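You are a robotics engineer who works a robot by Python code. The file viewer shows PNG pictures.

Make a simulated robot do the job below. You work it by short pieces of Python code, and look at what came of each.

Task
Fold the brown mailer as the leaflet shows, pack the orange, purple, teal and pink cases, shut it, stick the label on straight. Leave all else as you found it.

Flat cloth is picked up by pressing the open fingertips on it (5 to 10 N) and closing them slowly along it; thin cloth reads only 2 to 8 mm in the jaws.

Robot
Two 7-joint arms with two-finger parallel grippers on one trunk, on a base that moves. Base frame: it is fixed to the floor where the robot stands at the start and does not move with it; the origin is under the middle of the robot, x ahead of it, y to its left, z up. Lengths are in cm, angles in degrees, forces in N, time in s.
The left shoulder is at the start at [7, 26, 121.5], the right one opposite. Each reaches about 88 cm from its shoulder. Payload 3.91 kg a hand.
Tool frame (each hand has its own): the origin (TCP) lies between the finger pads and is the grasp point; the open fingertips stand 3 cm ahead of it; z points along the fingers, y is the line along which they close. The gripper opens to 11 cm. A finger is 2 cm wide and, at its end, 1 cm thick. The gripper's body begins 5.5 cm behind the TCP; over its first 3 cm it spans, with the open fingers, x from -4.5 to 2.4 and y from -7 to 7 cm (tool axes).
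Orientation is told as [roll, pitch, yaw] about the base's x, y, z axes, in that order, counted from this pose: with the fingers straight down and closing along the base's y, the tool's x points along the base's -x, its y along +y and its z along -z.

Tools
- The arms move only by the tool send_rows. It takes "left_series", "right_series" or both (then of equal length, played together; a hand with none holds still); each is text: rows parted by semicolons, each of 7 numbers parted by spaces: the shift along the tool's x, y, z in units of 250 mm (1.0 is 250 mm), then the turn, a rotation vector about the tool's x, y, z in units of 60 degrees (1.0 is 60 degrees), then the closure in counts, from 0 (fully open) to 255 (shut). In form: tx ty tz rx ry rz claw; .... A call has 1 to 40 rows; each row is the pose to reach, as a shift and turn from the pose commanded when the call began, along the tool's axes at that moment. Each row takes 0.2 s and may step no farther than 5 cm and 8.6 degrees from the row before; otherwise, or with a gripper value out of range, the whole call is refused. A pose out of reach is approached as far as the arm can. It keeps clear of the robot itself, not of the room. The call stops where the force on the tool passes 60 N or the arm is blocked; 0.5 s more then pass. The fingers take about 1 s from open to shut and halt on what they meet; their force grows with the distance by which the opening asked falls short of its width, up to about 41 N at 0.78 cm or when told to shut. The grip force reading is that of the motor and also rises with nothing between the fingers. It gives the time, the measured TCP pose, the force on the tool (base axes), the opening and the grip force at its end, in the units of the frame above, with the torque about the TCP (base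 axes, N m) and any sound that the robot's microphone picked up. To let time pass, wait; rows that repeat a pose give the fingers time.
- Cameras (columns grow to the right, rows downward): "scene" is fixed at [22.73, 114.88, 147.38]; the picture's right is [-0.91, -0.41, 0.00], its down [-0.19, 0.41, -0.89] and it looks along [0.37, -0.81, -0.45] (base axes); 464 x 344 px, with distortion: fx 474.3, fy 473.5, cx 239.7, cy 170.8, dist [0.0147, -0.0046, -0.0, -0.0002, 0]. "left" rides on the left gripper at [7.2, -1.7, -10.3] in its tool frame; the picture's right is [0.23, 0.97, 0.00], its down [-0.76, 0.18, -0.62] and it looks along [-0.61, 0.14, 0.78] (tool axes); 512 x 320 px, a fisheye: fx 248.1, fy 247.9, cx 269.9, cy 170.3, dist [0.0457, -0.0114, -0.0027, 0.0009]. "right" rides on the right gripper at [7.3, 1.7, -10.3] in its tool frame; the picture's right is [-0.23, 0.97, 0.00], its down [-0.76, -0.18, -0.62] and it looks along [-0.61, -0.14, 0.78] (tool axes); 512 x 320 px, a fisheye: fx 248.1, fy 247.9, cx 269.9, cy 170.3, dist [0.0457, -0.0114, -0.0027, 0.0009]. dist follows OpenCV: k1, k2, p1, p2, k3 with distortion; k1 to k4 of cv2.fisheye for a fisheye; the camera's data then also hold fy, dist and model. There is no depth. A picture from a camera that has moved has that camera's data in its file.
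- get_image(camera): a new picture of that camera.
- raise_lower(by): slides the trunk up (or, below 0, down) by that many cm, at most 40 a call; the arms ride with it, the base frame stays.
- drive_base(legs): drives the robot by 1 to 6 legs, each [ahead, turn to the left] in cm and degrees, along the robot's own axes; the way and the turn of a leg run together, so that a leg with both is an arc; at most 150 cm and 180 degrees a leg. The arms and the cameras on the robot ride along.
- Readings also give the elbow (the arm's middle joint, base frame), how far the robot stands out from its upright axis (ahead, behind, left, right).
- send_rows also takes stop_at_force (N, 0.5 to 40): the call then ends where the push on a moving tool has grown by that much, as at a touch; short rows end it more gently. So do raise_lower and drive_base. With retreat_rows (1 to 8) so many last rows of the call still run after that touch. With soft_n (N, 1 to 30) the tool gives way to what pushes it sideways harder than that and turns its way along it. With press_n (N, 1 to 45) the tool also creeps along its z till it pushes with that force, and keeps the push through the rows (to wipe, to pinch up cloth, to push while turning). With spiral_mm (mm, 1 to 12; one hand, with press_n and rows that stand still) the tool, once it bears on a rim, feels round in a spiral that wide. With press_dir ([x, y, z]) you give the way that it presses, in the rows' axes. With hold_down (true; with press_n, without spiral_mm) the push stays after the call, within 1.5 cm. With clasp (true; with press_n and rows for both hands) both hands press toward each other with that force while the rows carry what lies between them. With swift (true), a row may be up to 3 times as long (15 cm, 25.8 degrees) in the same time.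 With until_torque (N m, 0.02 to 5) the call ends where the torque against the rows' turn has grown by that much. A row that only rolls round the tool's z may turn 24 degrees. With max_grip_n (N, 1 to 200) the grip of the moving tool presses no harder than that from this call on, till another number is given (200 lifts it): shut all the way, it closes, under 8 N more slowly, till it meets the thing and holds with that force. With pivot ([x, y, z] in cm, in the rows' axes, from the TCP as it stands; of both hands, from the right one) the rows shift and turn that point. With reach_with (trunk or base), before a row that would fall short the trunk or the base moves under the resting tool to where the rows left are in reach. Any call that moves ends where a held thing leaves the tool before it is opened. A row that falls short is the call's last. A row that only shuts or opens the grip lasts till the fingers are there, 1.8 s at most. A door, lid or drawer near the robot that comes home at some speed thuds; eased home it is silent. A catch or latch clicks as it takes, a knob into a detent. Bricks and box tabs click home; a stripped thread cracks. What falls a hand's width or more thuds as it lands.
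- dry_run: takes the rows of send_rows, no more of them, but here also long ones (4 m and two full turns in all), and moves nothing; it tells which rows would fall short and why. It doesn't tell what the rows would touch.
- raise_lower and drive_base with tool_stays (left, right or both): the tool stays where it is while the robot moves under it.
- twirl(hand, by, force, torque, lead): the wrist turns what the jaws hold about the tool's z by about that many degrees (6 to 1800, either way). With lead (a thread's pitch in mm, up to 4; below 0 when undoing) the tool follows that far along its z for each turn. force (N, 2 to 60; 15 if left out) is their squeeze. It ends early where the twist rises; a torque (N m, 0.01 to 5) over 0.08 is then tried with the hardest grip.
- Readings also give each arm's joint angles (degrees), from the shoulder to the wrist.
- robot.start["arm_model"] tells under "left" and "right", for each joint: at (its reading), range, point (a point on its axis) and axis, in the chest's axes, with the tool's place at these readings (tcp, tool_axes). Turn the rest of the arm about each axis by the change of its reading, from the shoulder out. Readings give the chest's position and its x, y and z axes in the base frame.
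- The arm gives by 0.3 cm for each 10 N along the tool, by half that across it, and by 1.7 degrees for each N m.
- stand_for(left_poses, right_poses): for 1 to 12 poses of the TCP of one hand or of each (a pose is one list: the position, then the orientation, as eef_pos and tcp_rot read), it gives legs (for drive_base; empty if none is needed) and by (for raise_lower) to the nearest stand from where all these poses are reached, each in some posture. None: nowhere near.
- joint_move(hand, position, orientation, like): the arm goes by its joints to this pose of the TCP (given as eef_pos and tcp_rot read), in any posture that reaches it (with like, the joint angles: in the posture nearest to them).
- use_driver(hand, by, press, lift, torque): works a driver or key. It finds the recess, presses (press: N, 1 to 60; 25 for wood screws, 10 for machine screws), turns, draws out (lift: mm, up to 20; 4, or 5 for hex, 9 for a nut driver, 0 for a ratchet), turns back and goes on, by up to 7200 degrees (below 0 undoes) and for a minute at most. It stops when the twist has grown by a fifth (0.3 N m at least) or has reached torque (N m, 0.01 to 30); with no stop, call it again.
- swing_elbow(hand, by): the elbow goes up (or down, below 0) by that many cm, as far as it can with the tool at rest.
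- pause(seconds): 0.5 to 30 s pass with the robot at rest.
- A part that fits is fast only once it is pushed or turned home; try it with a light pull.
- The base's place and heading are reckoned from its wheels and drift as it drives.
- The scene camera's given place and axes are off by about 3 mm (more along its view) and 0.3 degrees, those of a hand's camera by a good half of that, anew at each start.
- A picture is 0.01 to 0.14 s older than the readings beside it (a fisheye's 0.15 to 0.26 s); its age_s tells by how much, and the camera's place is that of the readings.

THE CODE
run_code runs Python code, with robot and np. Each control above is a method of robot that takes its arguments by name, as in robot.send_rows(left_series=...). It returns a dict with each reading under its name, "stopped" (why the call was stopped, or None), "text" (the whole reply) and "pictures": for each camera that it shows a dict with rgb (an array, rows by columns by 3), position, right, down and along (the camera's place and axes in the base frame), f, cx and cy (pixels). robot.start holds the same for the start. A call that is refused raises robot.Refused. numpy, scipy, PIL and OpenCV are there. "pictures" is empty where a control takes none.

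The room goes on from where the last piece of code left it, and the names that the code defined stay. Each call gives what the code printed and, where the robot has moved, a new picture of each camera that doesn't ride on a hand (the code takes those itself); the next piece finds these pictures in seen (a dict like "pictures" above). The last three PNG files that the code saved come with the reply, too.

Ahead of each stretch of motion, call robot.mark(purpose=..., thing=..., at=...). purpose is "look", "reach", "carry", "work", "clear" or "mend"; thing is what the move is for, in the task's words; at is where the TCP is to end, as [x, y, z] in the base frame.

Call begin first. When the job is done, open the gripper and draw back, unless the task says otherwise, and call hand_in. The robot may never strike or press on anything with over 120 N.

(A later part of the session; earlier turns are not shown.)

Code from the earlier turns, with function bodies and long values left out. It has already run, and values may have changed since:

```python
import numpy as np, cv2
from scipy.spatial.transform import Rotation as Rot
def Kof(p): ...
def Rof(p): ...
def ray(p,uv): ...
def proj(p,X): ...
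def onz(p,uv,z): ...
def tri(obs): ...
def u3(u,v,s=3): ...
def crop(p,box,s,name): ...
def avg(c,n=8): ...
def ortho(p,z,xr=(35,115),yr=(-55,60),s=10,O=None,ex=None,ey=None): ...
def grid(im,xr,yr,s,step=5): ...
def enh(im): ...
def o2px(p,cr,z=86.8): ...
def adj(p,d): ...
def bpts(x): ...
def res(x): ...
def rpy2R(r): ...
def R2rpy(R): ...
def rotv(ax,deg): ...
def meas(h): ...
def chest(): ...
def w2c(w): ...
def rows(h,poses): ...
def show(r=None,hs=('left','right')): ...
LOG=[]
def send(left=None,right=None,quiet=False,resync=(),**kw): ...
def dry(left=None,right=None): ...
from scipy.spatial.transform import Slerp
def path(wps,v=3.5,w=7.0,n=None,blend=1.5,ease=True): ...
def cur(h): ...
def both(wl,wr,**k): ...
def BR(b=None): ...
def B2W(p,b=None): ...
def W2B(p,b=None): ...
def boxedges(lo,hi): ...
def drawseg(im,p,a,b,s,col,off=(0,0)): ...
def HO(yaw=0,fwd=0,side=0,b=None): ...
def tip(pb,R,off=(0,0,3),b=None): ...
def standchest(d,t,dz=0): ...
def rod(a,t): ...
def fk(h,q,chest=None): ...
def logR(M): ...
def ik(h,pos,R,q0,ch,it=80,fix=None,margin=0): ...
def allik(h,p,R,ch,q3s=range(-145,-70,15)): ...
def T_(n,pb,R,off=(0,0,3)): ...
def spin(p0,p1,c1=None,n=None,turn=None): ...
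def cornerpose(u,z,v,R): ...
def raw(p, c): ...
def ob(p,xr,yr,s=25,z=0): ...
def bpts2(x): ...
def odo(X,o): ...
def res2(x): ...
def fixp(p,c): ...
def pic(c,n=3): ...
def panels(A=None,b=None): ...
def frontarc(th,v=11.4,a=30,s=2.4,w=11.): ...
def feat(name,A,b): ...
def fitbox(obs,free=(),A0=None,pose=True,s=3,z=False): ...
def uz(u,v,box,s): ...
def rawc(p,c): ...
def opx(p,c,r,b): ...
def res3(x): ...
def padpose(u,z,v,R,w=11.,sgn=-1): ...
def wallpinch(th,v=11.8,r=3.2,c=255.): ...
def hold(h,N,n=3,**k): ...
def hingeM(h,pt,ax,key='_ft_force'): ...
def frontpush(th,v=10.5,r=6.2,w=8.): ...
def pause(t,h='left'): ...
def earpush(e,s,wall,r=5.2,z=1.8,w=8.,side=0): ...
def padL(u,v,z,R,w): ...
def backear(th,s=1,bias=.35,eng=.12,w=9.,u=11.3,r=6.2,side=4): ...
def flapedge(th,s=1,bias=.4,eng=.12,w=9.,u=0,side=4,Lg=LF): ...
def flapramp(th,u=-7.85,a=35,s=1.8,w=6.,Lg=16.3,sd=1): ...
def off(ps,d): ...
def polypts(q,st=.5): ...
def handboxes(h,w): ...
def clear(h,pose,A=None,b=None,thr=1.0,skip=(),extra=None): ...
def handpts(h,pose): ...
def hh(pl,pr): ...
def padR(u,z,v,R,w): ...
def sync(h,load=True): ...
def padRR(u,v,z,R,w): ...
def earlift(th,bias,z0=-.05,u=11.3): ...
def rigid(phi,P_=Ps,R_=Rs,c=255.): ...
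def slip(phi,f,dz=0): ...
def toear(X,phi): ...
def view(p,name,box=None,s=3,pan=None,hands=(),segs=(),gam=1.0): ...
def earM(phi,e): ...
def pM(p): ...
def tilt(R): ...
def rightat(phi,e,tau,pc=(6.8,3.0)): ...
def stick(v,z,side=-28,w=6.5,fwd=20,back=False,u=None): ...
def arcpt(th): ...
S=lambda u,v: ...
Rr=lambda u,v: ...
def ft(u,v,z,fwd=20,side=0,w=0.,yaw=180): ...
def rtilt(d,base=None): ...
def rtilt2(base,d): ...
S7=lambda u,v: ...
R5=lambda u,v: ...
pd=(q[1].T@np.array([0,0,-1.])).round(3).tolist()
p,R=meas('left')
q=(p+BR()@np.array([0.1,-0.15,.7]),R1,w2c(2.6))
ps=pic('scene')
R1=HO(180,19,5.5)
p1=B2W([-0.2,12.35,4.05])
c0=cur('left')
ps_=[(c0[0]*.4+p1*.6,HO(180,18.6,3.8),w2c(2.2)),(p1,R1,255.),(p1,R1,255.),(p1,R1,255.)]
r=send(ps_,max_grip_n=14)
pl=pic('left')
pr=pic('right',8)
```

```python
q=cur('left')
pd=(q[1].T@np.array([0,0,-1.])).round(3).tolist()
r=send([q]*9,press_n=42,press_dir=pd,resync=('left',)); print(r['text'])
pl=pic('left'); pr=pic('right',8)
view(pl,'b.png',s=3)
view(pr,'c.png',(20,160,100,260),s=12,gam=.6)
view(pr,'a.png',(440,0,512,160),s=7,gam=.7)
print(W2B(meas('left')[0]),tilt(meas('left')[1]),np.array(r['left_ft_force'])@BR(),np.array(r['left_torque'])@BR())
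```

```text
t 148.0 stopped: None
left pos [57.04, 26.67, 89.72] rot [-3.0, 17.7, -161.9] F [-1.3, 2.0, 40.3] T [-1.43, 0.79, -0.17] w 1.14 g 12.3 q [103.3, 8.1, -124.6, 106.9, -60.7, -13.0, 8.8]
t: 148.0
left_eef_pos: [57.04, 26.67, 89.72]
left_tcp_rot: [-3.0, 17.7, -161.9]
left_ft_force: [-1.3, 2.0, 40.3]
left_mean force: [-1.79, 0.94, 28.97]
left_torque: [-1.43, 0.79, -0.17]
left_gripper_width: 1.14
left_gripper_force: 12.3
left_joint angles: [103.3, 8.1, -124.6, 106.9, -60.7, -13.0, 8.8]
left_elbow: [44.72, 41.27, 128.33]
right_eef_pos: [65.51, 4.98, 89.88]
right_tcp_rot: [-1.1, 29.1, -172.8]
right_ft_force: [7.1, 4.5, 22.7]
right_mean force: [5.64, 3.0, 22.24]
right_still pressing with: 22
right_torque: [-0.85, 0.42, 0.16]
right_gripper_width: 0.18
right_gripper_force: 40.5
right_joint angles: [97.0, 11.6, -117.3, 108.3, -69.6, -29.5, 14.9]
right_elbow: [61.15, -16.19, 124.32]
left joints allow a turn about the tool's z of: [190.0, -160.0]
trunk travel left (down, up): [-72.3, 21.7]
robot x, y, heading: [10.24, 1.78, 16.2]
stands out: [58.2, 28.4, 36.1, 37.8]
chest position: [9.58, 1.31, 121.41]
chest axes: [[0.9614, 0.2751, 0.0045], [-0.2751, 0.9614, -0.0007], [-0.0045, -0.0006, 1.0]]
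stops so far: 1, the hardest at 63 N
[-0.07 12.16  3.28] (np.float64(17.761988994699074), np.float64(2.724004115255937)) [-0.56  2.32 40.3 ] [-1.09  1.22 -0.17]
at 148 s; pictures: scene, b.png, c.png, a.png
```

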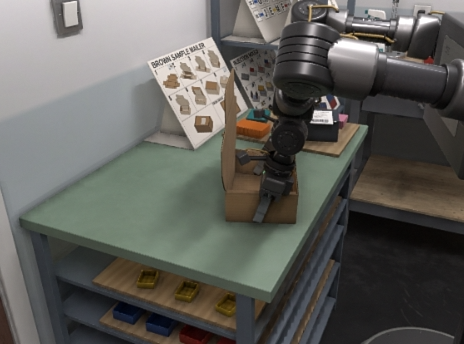

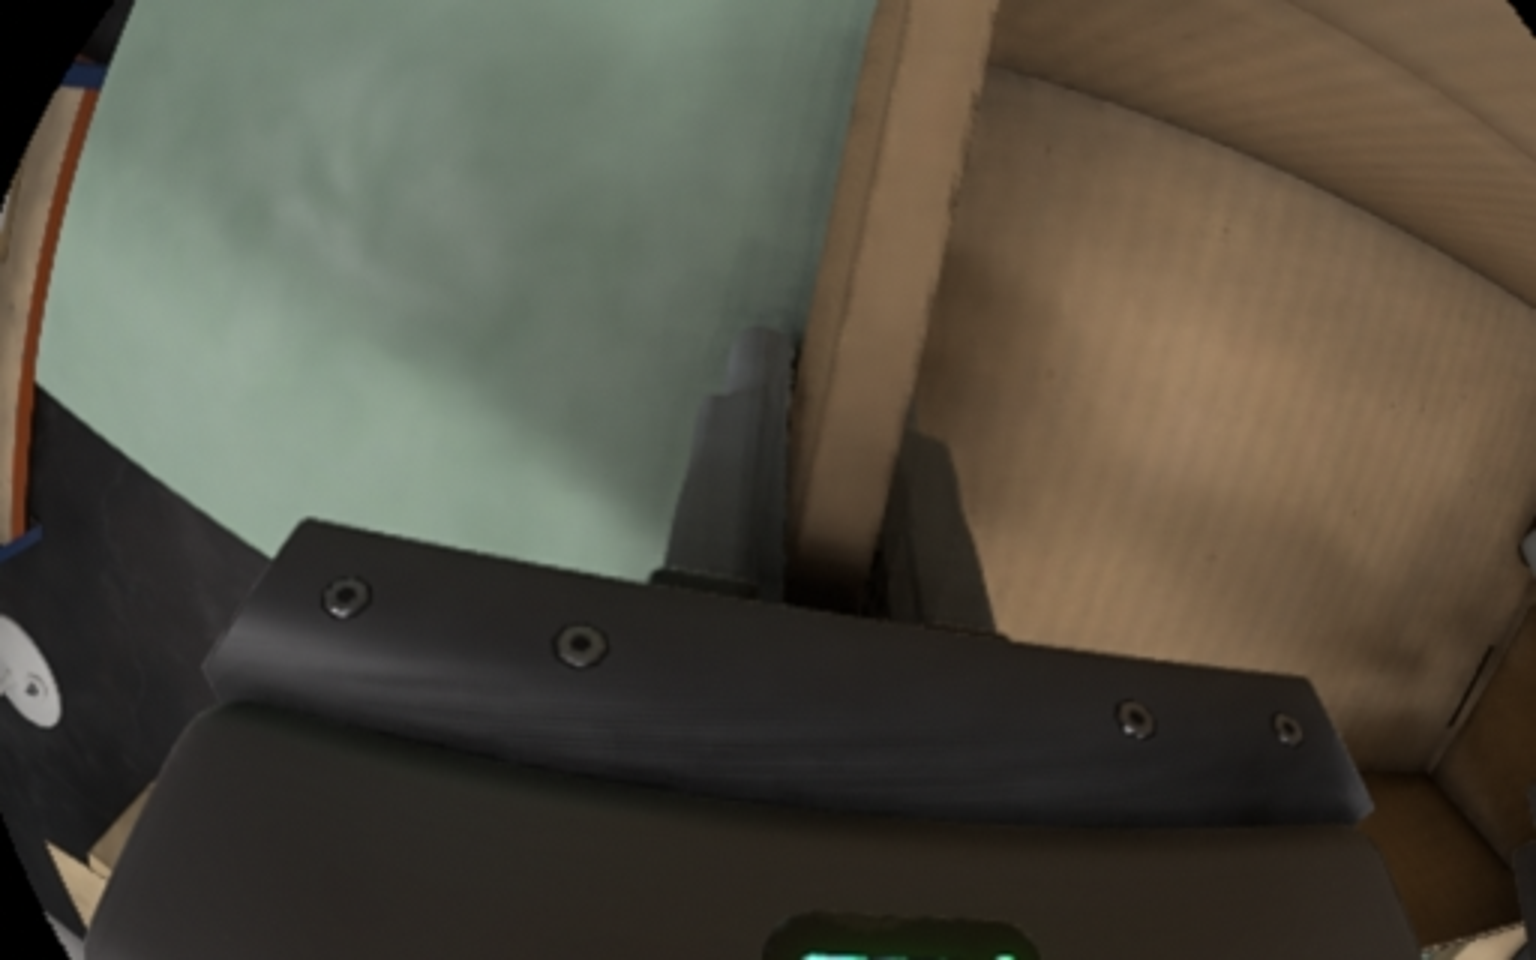

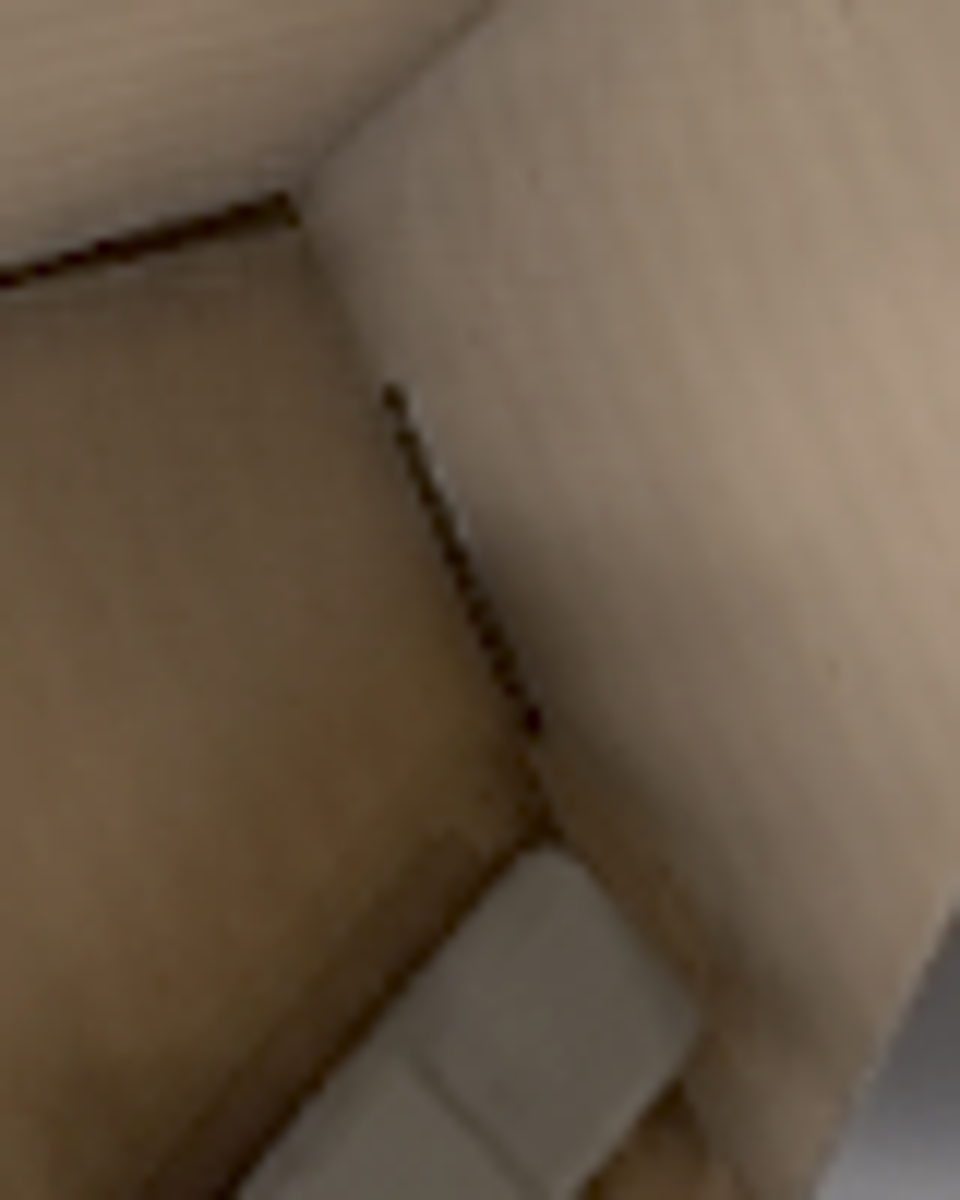

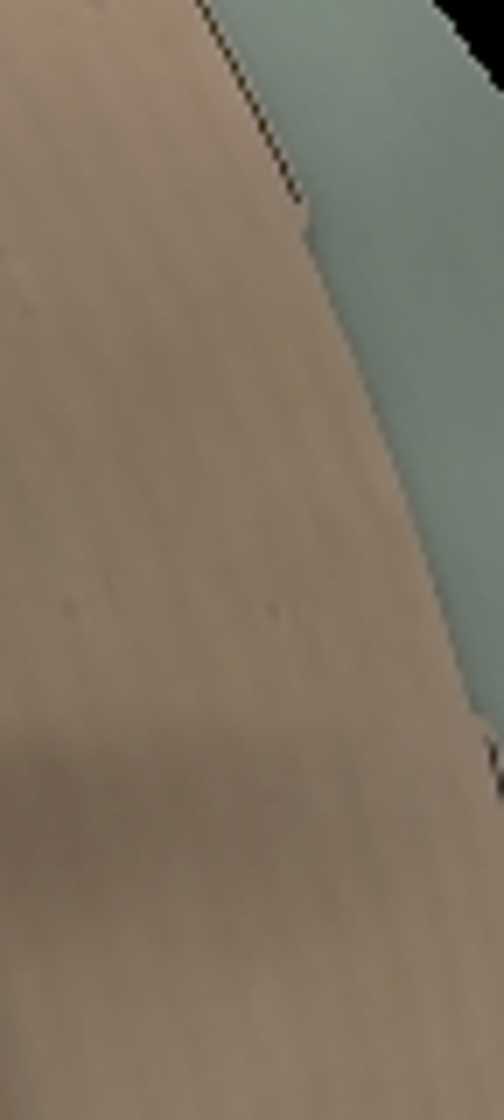

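```python
p,R,c=cur('left')
Q=rotv(BR()@np.array([1.,0,0]),2.5)
q=(p+BR()@np.array([0,.05,0]),Q@R,255.)
pd=(R.T@np.array([0,0,-1.])).round(3).tolist()
r=send([q]*8,press_n=35,press_dir=pd,max_grip_n=200,resync=('left',)); print(r['text'])
pl=pic('left'); pr=pic('right',8)
view(pl,'b.png',s=3)
view(pr,'c.png',(20,160,100,260),s=12,gam=.6)
print(W2B(meas('left')[0]),tilt(meas('left')[1]),np.array(r['left_ft_force'])@BR(),np.array(r['left_torque'])@BR())
```

```text
t 149.8 stopped: None
left pos [57.04, 26.66, 89.71] rot [-2.8, 17.6, -161.7] F [-5.5, 5.4, 37.0] T [-3.0, 0.63, 0.0] w 1.08 g 41.4 q [103.2, 8.2, -124.4, 106.8, -60.7, -13.0, 8.9]
t: 149.8
left_eef_pos: [57.04, 26.66, 89.71]
left_tcp_rot: [-2.8, 17.6, -161.7]
left_ft_force: [-5.5, 5.4, 37.0]
left_mean force: [-4.52, 4.79, 34.55]
left_torque: [-3.0, 0.63, 0.0]
left_gripper_width: 1.08
left_gripper_force: 41.4
left_joint angles: [103.2, 8.2, -124.4, 106.8, -60.7, -13.0, 8.9]
left_elbow: [44.61, 41.24, 128.34]
right_eef_pos: [65.5, 4.98, 89.87]
right_tcp_rot: [-1.1, 29.1, -172.8]
right_ft_force: [8.1, 2.1, 21.8]
right_mean force: [6.68, 2.31, 22.85]
right_still pressing with: 22
right_torque: [-0.79, 0.37, 0.17]
right_gripper_width: 0.18
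right_gripper_force: 40.5
right_joint angles: [97.0, 11.7, -117.3, 108.4, -69.6, -29.6, 15.0]
right_elbow: [61.15, -16.19, 124.32]
left joints allow a turn about the tool's z of: [190.0, -160.0]
trunk travel left (down, up): [-72.3, 21.7]
robot x, y, heading: [10.24, 1.78, 16.2]
stands out: [58.2, 28.4, 36.2, 37.7]
chest position: [9.48, 1.41, 121.29]
chest axes: [[0.9614, 0.2751, 0.0044], [-0.2751, 0.9614, -0.0013], [-0.0046, 0.0001, 1.0]]
stops so far: 1, the hardest at 63 N
[-0.07 12.15  3.27] (np.float64(17.6495308028643), np.float64(2.578472900658294)) [-3.39  6.92 37.  ] [-2.62  1.59  0.  ]
at 150 s; pictures: scene, b.png, c.png
```

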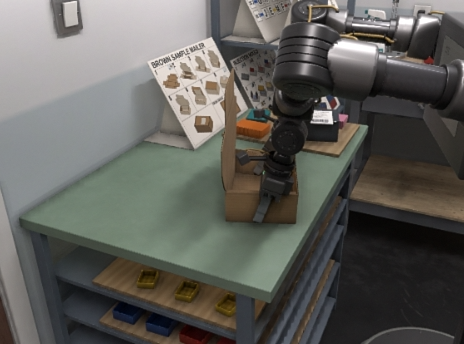

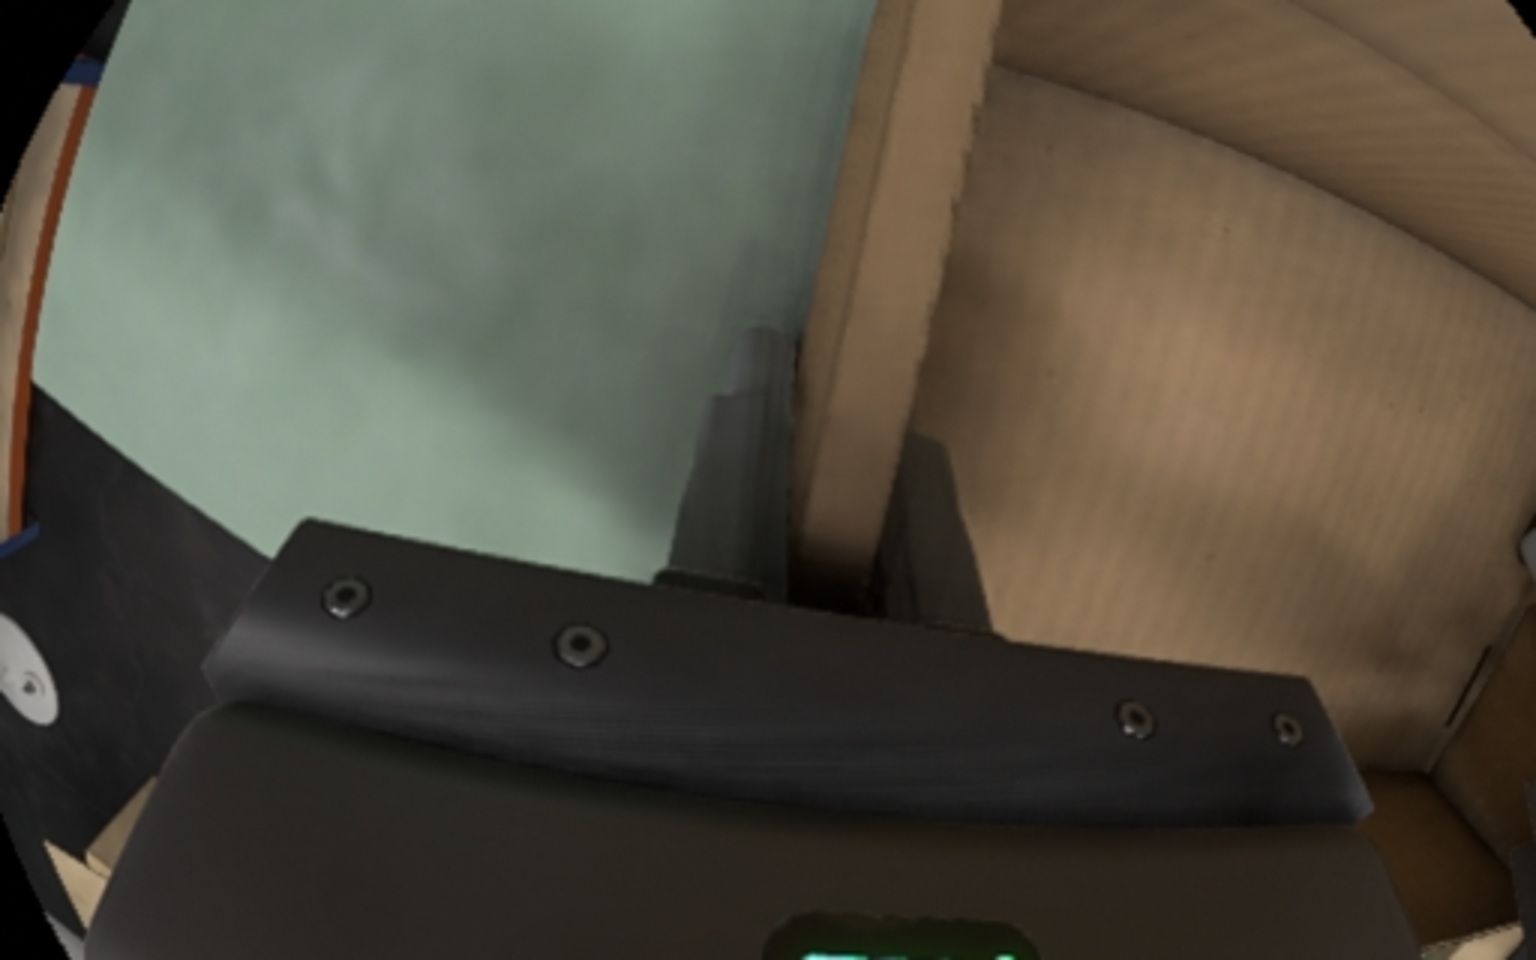

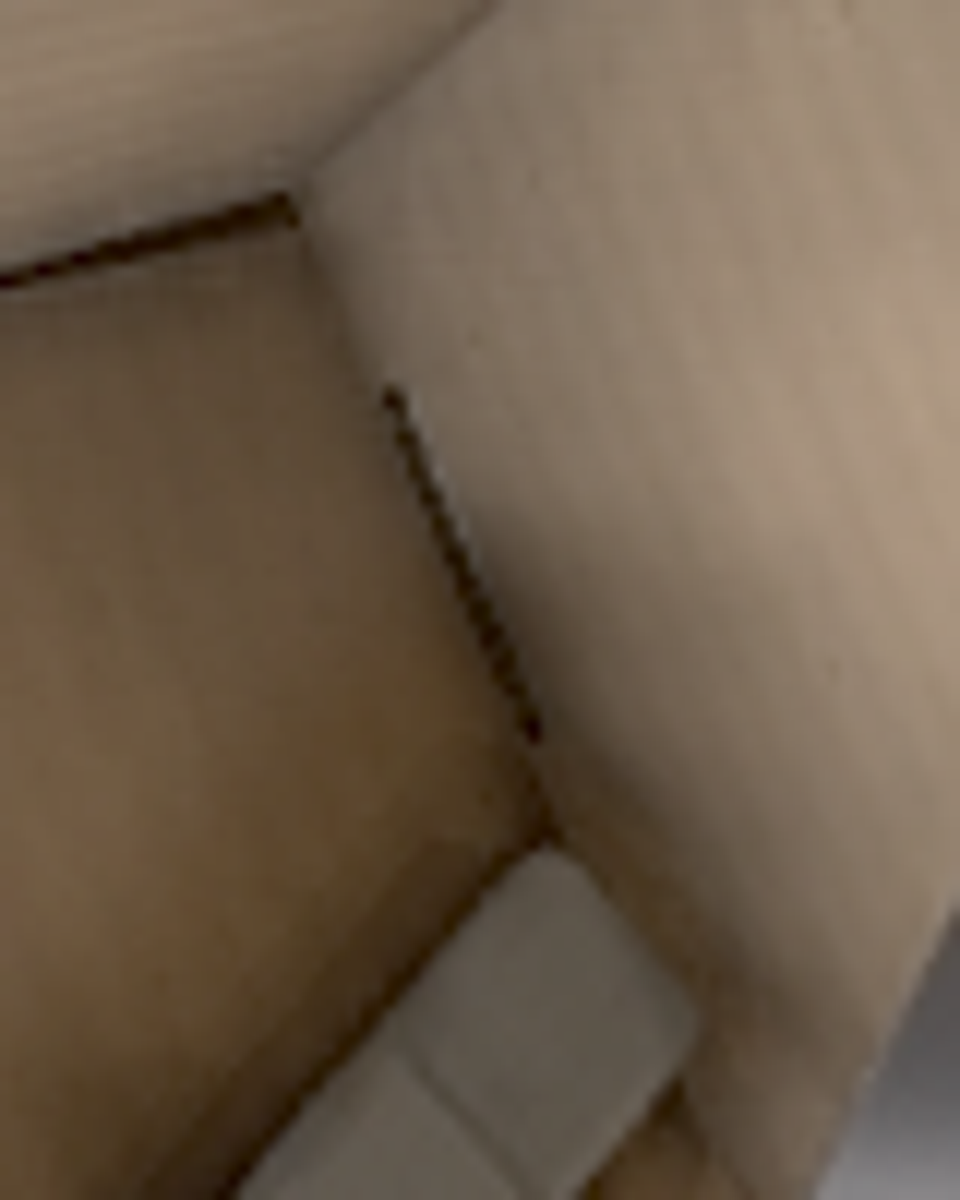

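```python
c0=cur('left')
R1=HO(180,25.5,3.2); p1=B2W([0.0,12.22,4.25])
q=(p1,R1,w2c(.98))
r=send([(c0[0]*.5+p1*.5,Slerp([0,1],Rot.from_matrix([c0[1],R1]))(.5).as_matrix(),w2c(.98)),q,q]); 
print(W2B(meas('left')[0]),tilt(meas('left')[1]),np.array(r['left_ft_force'])@BR(),np.array(r['left_torque'])@BR())
pr0=pic('right',8); pl0=pic('left')
view(pr0,'a.png',(0,160,100,290),s=9,gam=.6)
R2=HO(180,29,3.2)
pd=(R1.T@np.array([0,0,-1.])).round(3).tolist()
r=send([(p1,HO(180,27,3.2),q[2])]+[(p1,R2,q[2])]*8,press_n=45,press_dir=pd,resync=('left',)); print(r['text'])
pl=pic('left'); pr=pic('right',8)
view(pl,'b.png',s=3)
view(pr,'c.png',(0,160,100,290),s=9,gam=.6)
print(W2B(meas('left')[0]),tilt(meas('left')[1]),np.array(r['left_ft_force'])@BR(),np.array(r['left_torque'])@BR())
```

```text
t 150.9 stopped: None
left pos [56.99, 26.84, 90.61] rot [-2.9, 22.9, -161.7] F [5.4, -4.7, 4.9] T [-0.64, 0.84, 0.16] w 1.12 g 6.2 q [104.3, 7.6, -124.9, 111.0, -62.4, -19.3, 13.8]
[-0.06 12.34  4.17] (np.float64(22.948794027165018), np.float64(2.670132937182812)) [ 3.53 -6.23  4.9 ] [-0.32  1.01  0.16]
t 152.9 stopped: None
left pos [57.13, 26.85, 90.34] rot [-2.6, 24.2, -161.8] F [7.1, 2.2, 47.8] T [-1.35, 2.44, 0.09] w 1.12 g 6.7 q [103.7, 7.5, -125.1, 110.9, -62.5, -21.1, 14.0]
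t: 152.9
left_eef_pos: [57.13, 26.85, 90.34]
left_tcp_rot: [-2.6, 24.2, -161.8]
left_ft_force: [7.1, 2.2, 47.8]
left_mean force: [8.31, 1.76, 42.81]
left_torque: [-1.35, 2.44, 0.09]
left_gripper_width: 1.12
left_gripper_force: 6.7
left_joint angles: [103.7, 7.5, -125.1, 110.9, -62.5, -21.1, 14.0]
left_elbow: [44.76, 40.77, 128.43]
right_eef_pos: [65.5, 4.99, 89.99]
right_tcp_rot: [-1.0, 29.1, -172.6]
right_ft_force: [5.0, 3.4, 21.5]
right_mean force: [4.36, 3.04, 22.28]
right_still pressing with: 22
right_torque: [-0.82, 0.22, 0.25]
right_gripper_width: 0.18
right_gripper_force: 40.9
right_joint angles: [97.0, 11.5, -117.3, 108.5, -69.6, -29.7, 15.0]
right_elbow: [61.22, -15.98, 124.76]
left joints allow a turn about the tool's z of: [190.0, -160.0]
trunk travel left (down, up): [-72.3, 21.7]
robot x, y, heading: [10.24, 1.78, 16.2]
stands out: [57.3, 28.4, 35.9, 37.8]
chest position: [9.6, 1.25, 121.31]
chest axes: [[0.9614, 0.275, 0.0037], [-0.275, 0.9614, 0.0], [-0.0036, -0.001, 1.0]]
stops so far: 1, the hardest at 63 N
[ 0.08 12.3   3.9 ] (np.float64(24.246054051979538), np.float64(2.296948616684993)) [ 7.43 -0.29 47.8 ] [-0.46  2.75  0.09]
at 153 s; pictures: scene, a.png, b.png, c.png
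```

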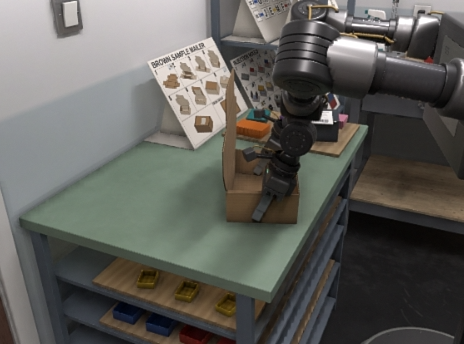

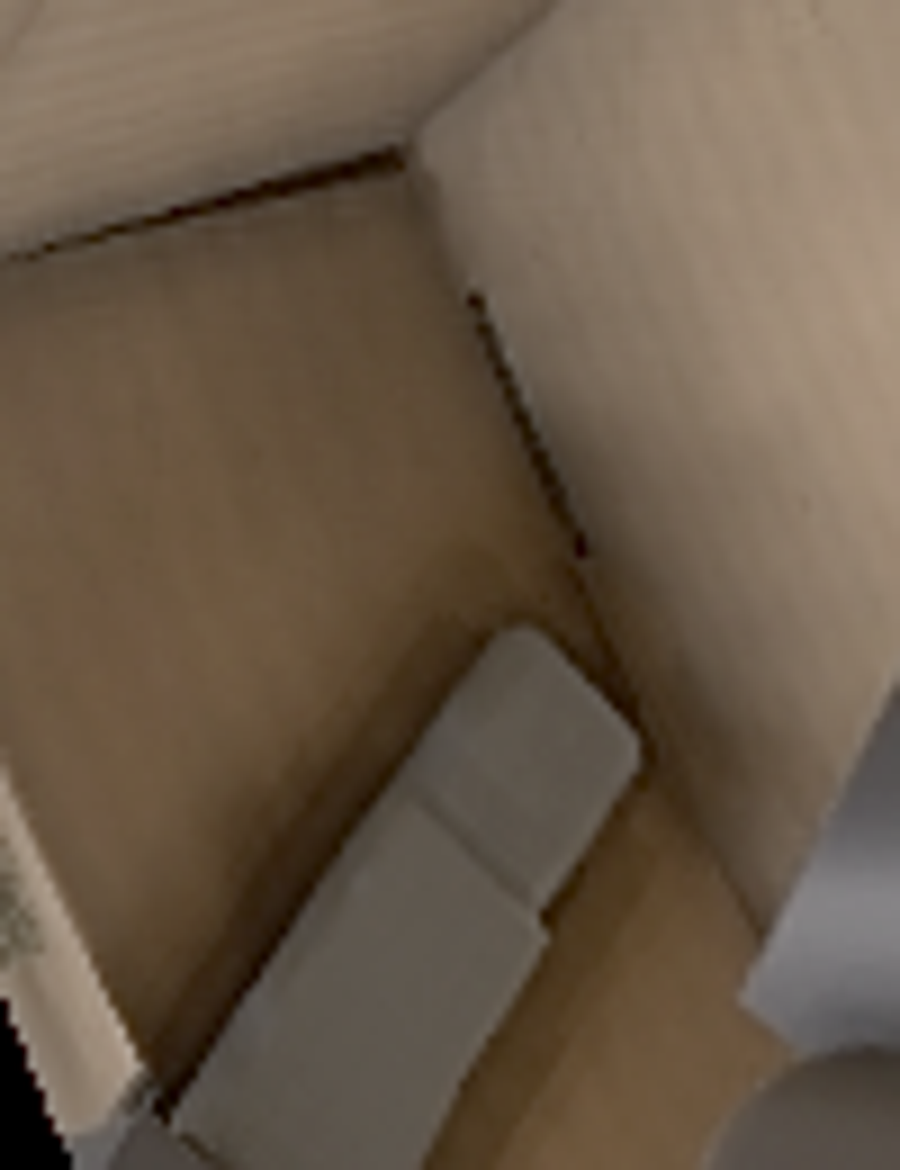

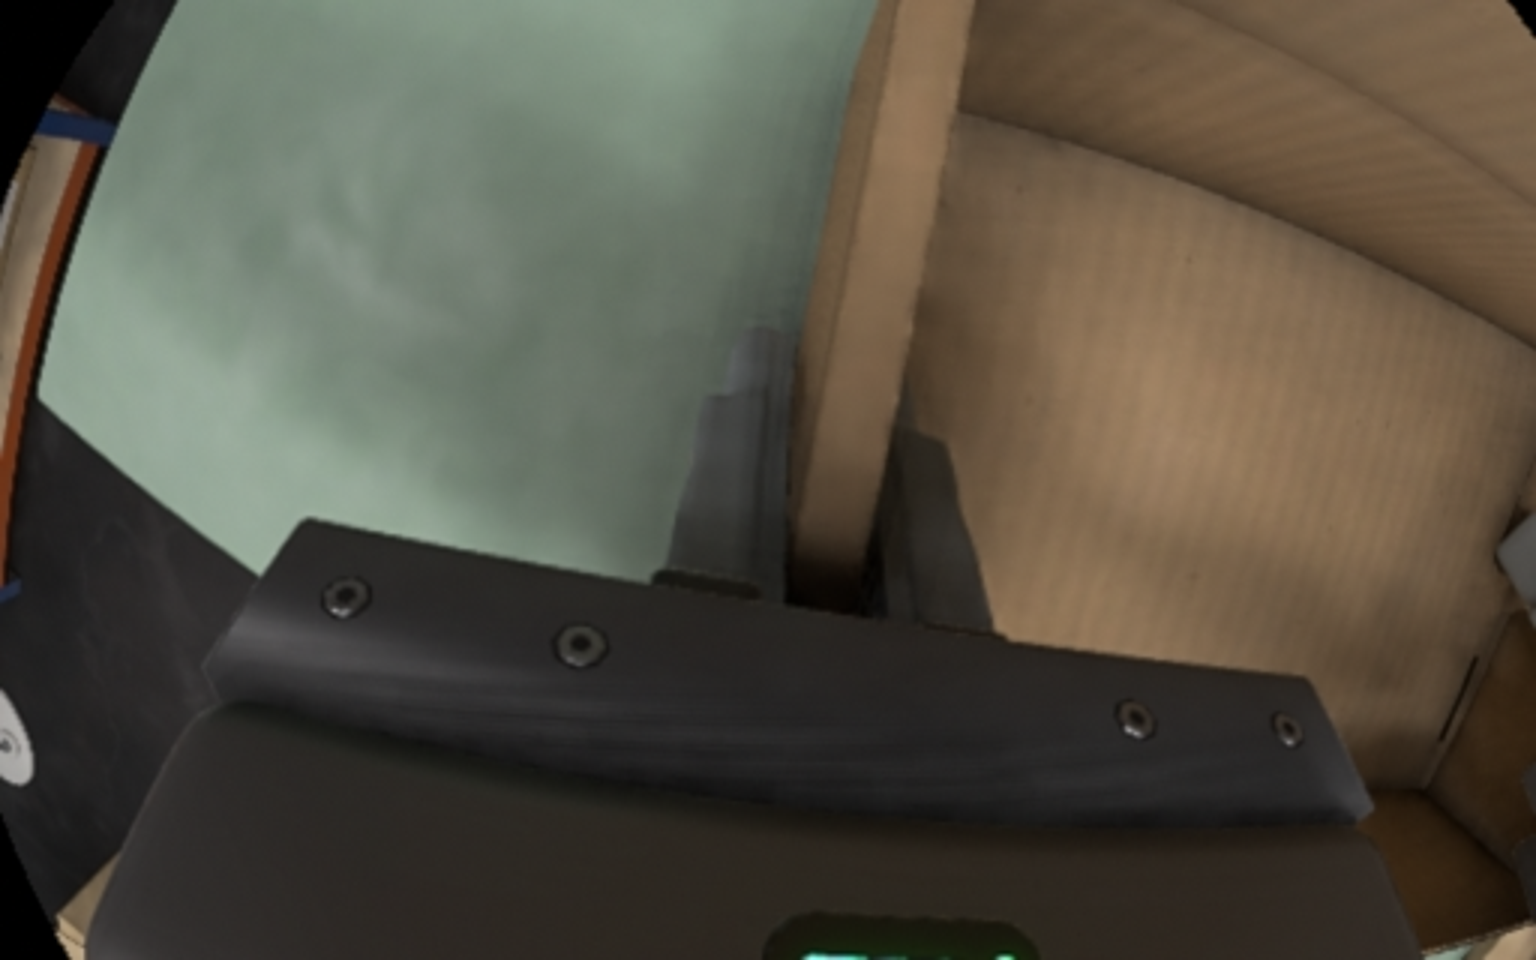

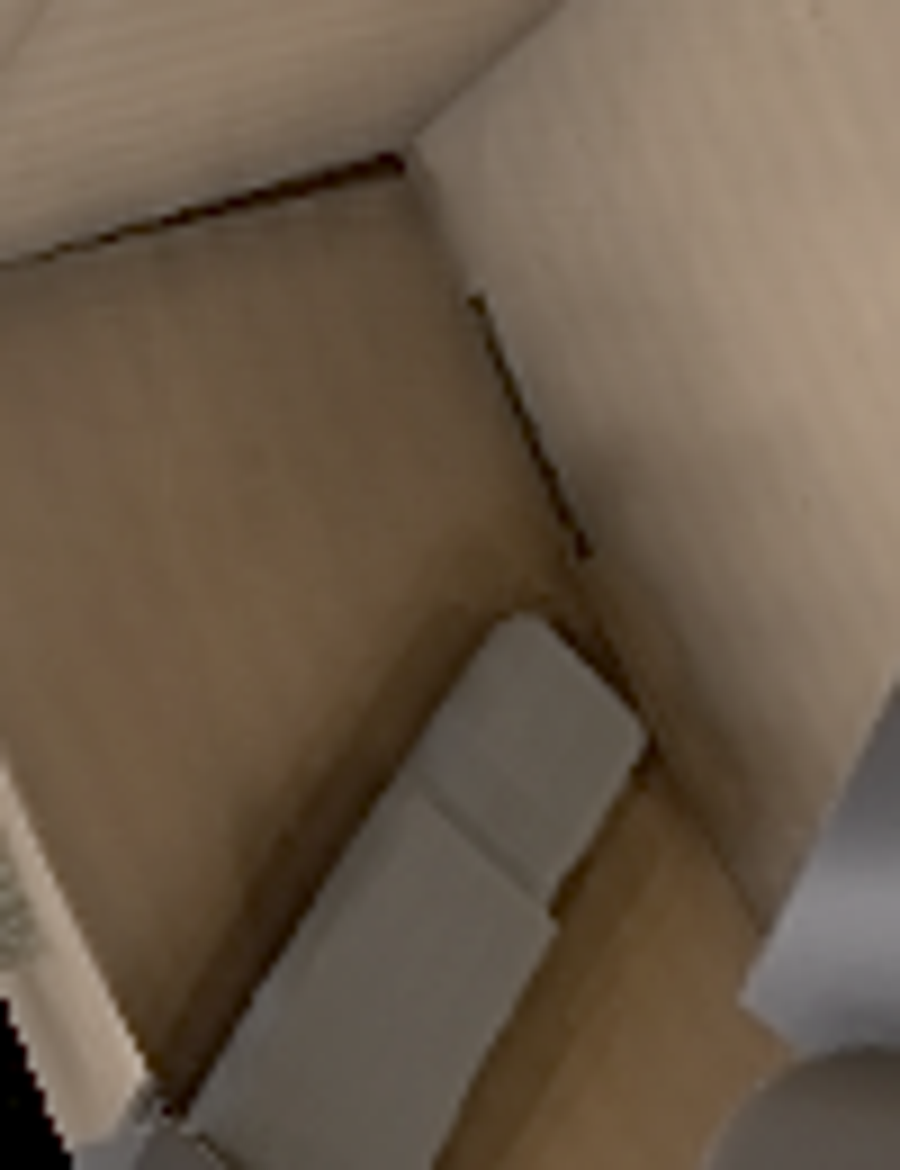

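```python
def wallpose(side,w,fwd=25.5,z=4.5,vo=12.73,u=0.0):
    R=HO(180,fwd,0); p=B2W([u,vo-w/2,z]); piv=B2W([u,vo,7.7]); Q=rotv(BR()@np.array([1.,0,0]),side)
    return (piv+Q@(p-piv),Q@R,w2c(w))
c0=cur('left'); q=wallpose(.5,1.55,24,4.65)
r=send([(c0[0]*.4+q[0]*.6,Slerp([0,1],Rot.from_matrix([c0[1],q[1]]))(.6).as_matrix(),q[2]),q,q])
print(W2B(meas('left')[0]),tilt(meas('left')[1]),np.array(r['left_ft_force'])@BR(),np.array(r['left_torque'])@BR())
pr0=pic('right',8); view(pr0,'a.png',(0,160,100,290),s=9,gam=.6)
pd=(q[1].T@np.array([0,0,-1.])).round(3).tolist()
seq=[wallpose(.5,1.55,f,4.65) for f in (25,26,26.5,26.5)]+[wallpose(s,1.55,26.5,4.65) for s in np.linspace(1.3,8,9)]+[wallpose(8,1.55,26.5,4.65)]
r=send(seq,press_n=28,press_dir=pd,resync=('left',)); print(r['text'])
pl=pic('left'); pr=pic('right',8)
view(pl,'b.png',s=3)
view(pr,'c.png',(0,160,100,290),s=9,gam=.6)
print(W2B(meas('left')[0]),tilt(meas('left')[1]),np.array(r['left_ft_force'])@BR(),np.array(r['left_torque'])@BR())
```

```text
t 153.9 stopped: None
left pos [56.95, 26.81, 90.66] rot [-1.0, 22.6, -160.9] F [1.3, -1.2, 2.9] T [-0.1, 0.24, 0.03] w 1.51 g 0.5 q [103.9, 8.9, -124.1, 111.3, -61.6, -19.7, 13.1]
[-0.11 12.32  4.22] (np.float64(22.60500799748624), np.float64(0.9450035144010072)) [ 0.83 -1.56  2.9 ] [-0.01  0.26  0.03]
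t 156.9 stopped: None
left pos [56.88, 26.78, 90.33] rot [-7.2, 22.7, -164.8] F [7.7, 1.2, 29.1] T [-1.43, 1.43, -0.54] w 1.66 g 4.9 q [103.7, 5.3, -125.0, 109.3, -65.4, -18.2, 12.8]
t: 156.9
left_eef_pos: [56.88, 26.78, 90.33]
left_tcp_rot: [-7.2, 22.7, -164.8]
left_ft_force: [7.7, 1.2, 29.1]
left_torque: [-1.43, 1.43, -0.54]
left_gripper_width: 1.66
left_gripper_force: 4.9
left_joint angles: [103.7, 5.3, -125.0, 109.3, -65.4, -18.2, 12.8]
left_elbow: [45.21, 39.32, 128.67]
right_eef_pos: [65.49, 4.98, 89.99]
right_tcp_rot: [-1.1, 29.1, -172.5]
right_ft_force: [2.1, 2.5, 23.3]
right_still pressing with: 22
right_torque: [-0.76, 0.24, 0.24]
right_gripper_width: 0.18
right_gripper_force: 41.1
right_joint angles: [97.1, 11.6, -117.3, 108.8, -69.7, -29.8, 15.2]
right_elbow: [61.49, -16.22, 124.71]
left joints allow a turn about the tool's z of: [190.0, -160.0]
trunk travel left (down, up): [-72.3, 21.7]
robot x, y, heading: [10.24, 1.78, 16.2]
stands out: [57.2, 28.4, 34.5, 37.8]
chest position: [9.71, 1.49, 121.39]
chest axes: [[0.9614, 0.275, 0.0029], [-0.275, 0.9614, -0.0005], [-0.0029, -0.0003, 1.0]]
stops so far: 1, the hardest at 63 N
[-0.18 12.32  3.89] (np.float64(23.135744495174052), np.float64(6.0334490639602265)) [ 7.66 -1.43 29.1 ] [-0.87  1.82 -0.54]
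at 157 s; pictures: scene, a.png, b.png, c.png
```

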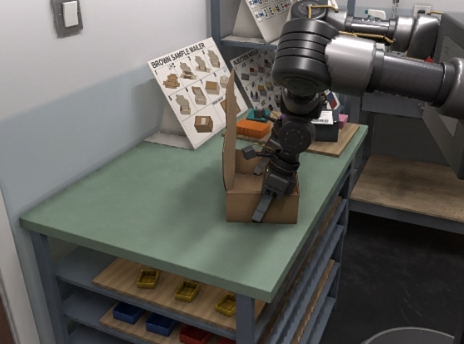

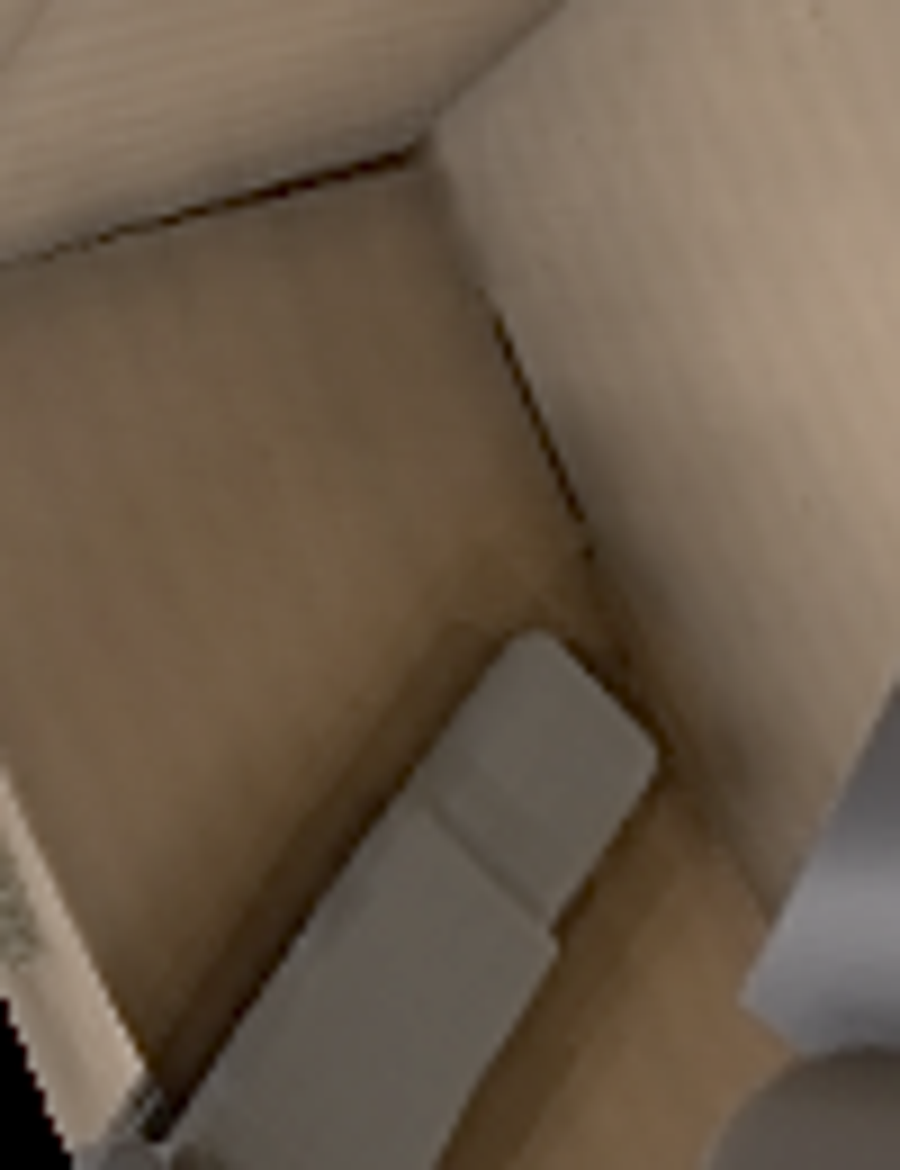

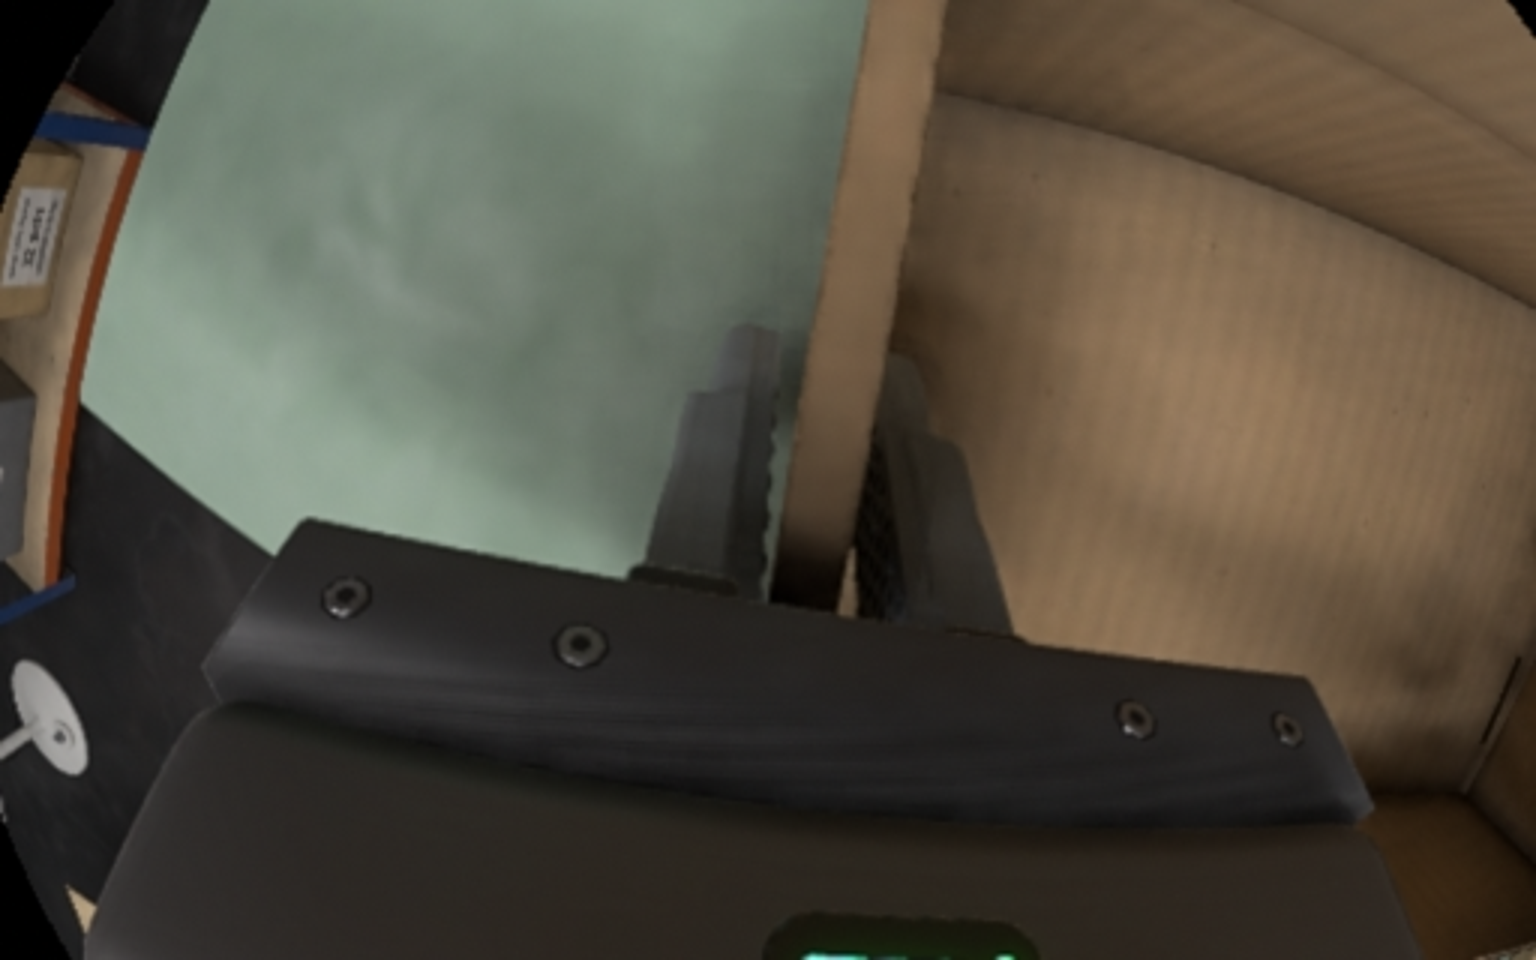

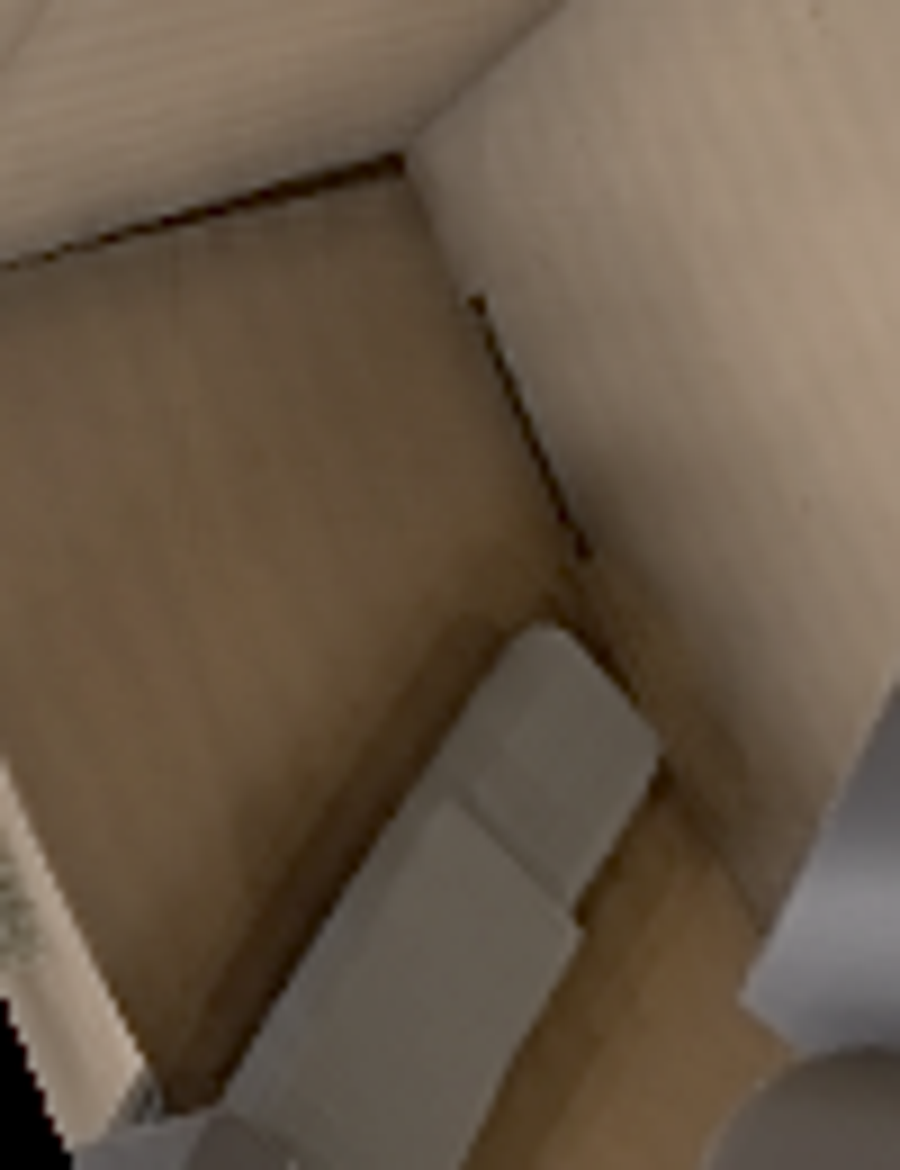

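```python
c0=cur('left'); z0=W2B(c0[0])[2]; print(W2B(c0[0]),tilt(c0[1]))
seq=[wallpose(s,w,28,z0+.1,vo=12.75) for s,w in ((9.5,1.9),(11.5,2.3),(13,2.3),(14.5,2.3),(14.5,2.3),(14.5,2.3),(14.5,2.3))]
print(hh(seq,[meas('right')+(255,)]*len(seq))); r=dry(seq)
if 'every row' in r['text']:
    pd=(c0[1].T@np.array([0,0,-1.])).round(3).tolist()
    r=send(seq,press_n=42,press_dir=pd,resync=('left',)); print(r['text'])
    pl=pic('left',8); pr=pic('right',8)
    view(pl,'a.png',s=3)
    view(pl,'b.png',(255,0,345,130),s=9,gam=.7)
    view(pr,'c.png',(0,160,100,290),s=9,gam=.6)
    print(W2B(meas('left')[0]),tilt(meas('left')[1]),np.array(r['left_ft_force'])@BR(),np.array(r['left_torque'])@BR(),W2B(pl['position']))
```

```text
[-0.16 12.37  3.13] (np.float64(26.213116486484363), np.float64(8.10697568463385))
[8.2, 7.6, 7.2, 6.9, 6.9, 6.9, 6.9]
every row is in reach
t 158.5 stopped: None
left pos [56.98, 26.96, 90.39] rot [-13.2, 22.9, -168.9] F [5.7, -2.6, 41.4] T [-2.09, 2.36, -0.76] w 2.46 g 8.3 q [103.8, 1.6, -126.1, 107.5, -69.1, -16.7, 12.6]
t: 158.5
left_eef_pos: [56.98, 26.96, 90.39]
left_tcp_rot: [-13.2, 22.9, -168.9]
left_ft_force: [5.7, -2.6, 41.4]
left_mean force: [7.42, -1.42, 42.15]
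left_torque: [-2.09, 2.36, -0.76]
left_gripper_width: 2.46
left_gripper_force: 8.3
left_joint angles: [103.8, 1.6, -126.1, 107.5, -69.1, -16.7, 12.6]
left_elbow: [45.78, 37.17, 128.52]
right_eef_pos: [65.49, 4.97, 89.99]
right_tcp_rot: [-1.1, 29.1, -172.5]
right_ft_force: [2.7, 4.2, 22.3]
right_mean force: [2.59, 3.48, 22.39]
right_still pressing with: 22
right_torque: [-0.79, 0.24, 0.29]
right_gripper_width: 0.18
right_gripper_force: 41.0
right_joint angles: [97.0, 11.5, -117.3, 108.5, -69.6, -29.7, 15.0]
right_elbow: [61.35, -15.93, 124.72]
left joints allow a turn about the tool's z of: [190.0, -150.0]
trunk travel left (down, up): [-72.3, 21.7]
robot x, y, heading: [10.24, 1.78, 16.1]
stands out: [57.2, 28.4, 33.1, 37.8]
chest position: [9.66, 1.19, 121.39]
chest axes: [[0.9615, 0.2748, 0.0039], [-0.2748, 0.9615, 0.0003], [-0.0037, -0.0013, 1.0]]
stops so far: 1, the hardest at 63 N
[-0.03 12.45  3.95] (np.float64(24.458594650854128), np.float64(10.797571555797868)) [ 4.51 -4.35 41.4 ] [-1.19  2.92 -0.76] [ 2.29 11.41 16.57]
at 159 s; pictures: scene, a.png, b.png, c.png
```

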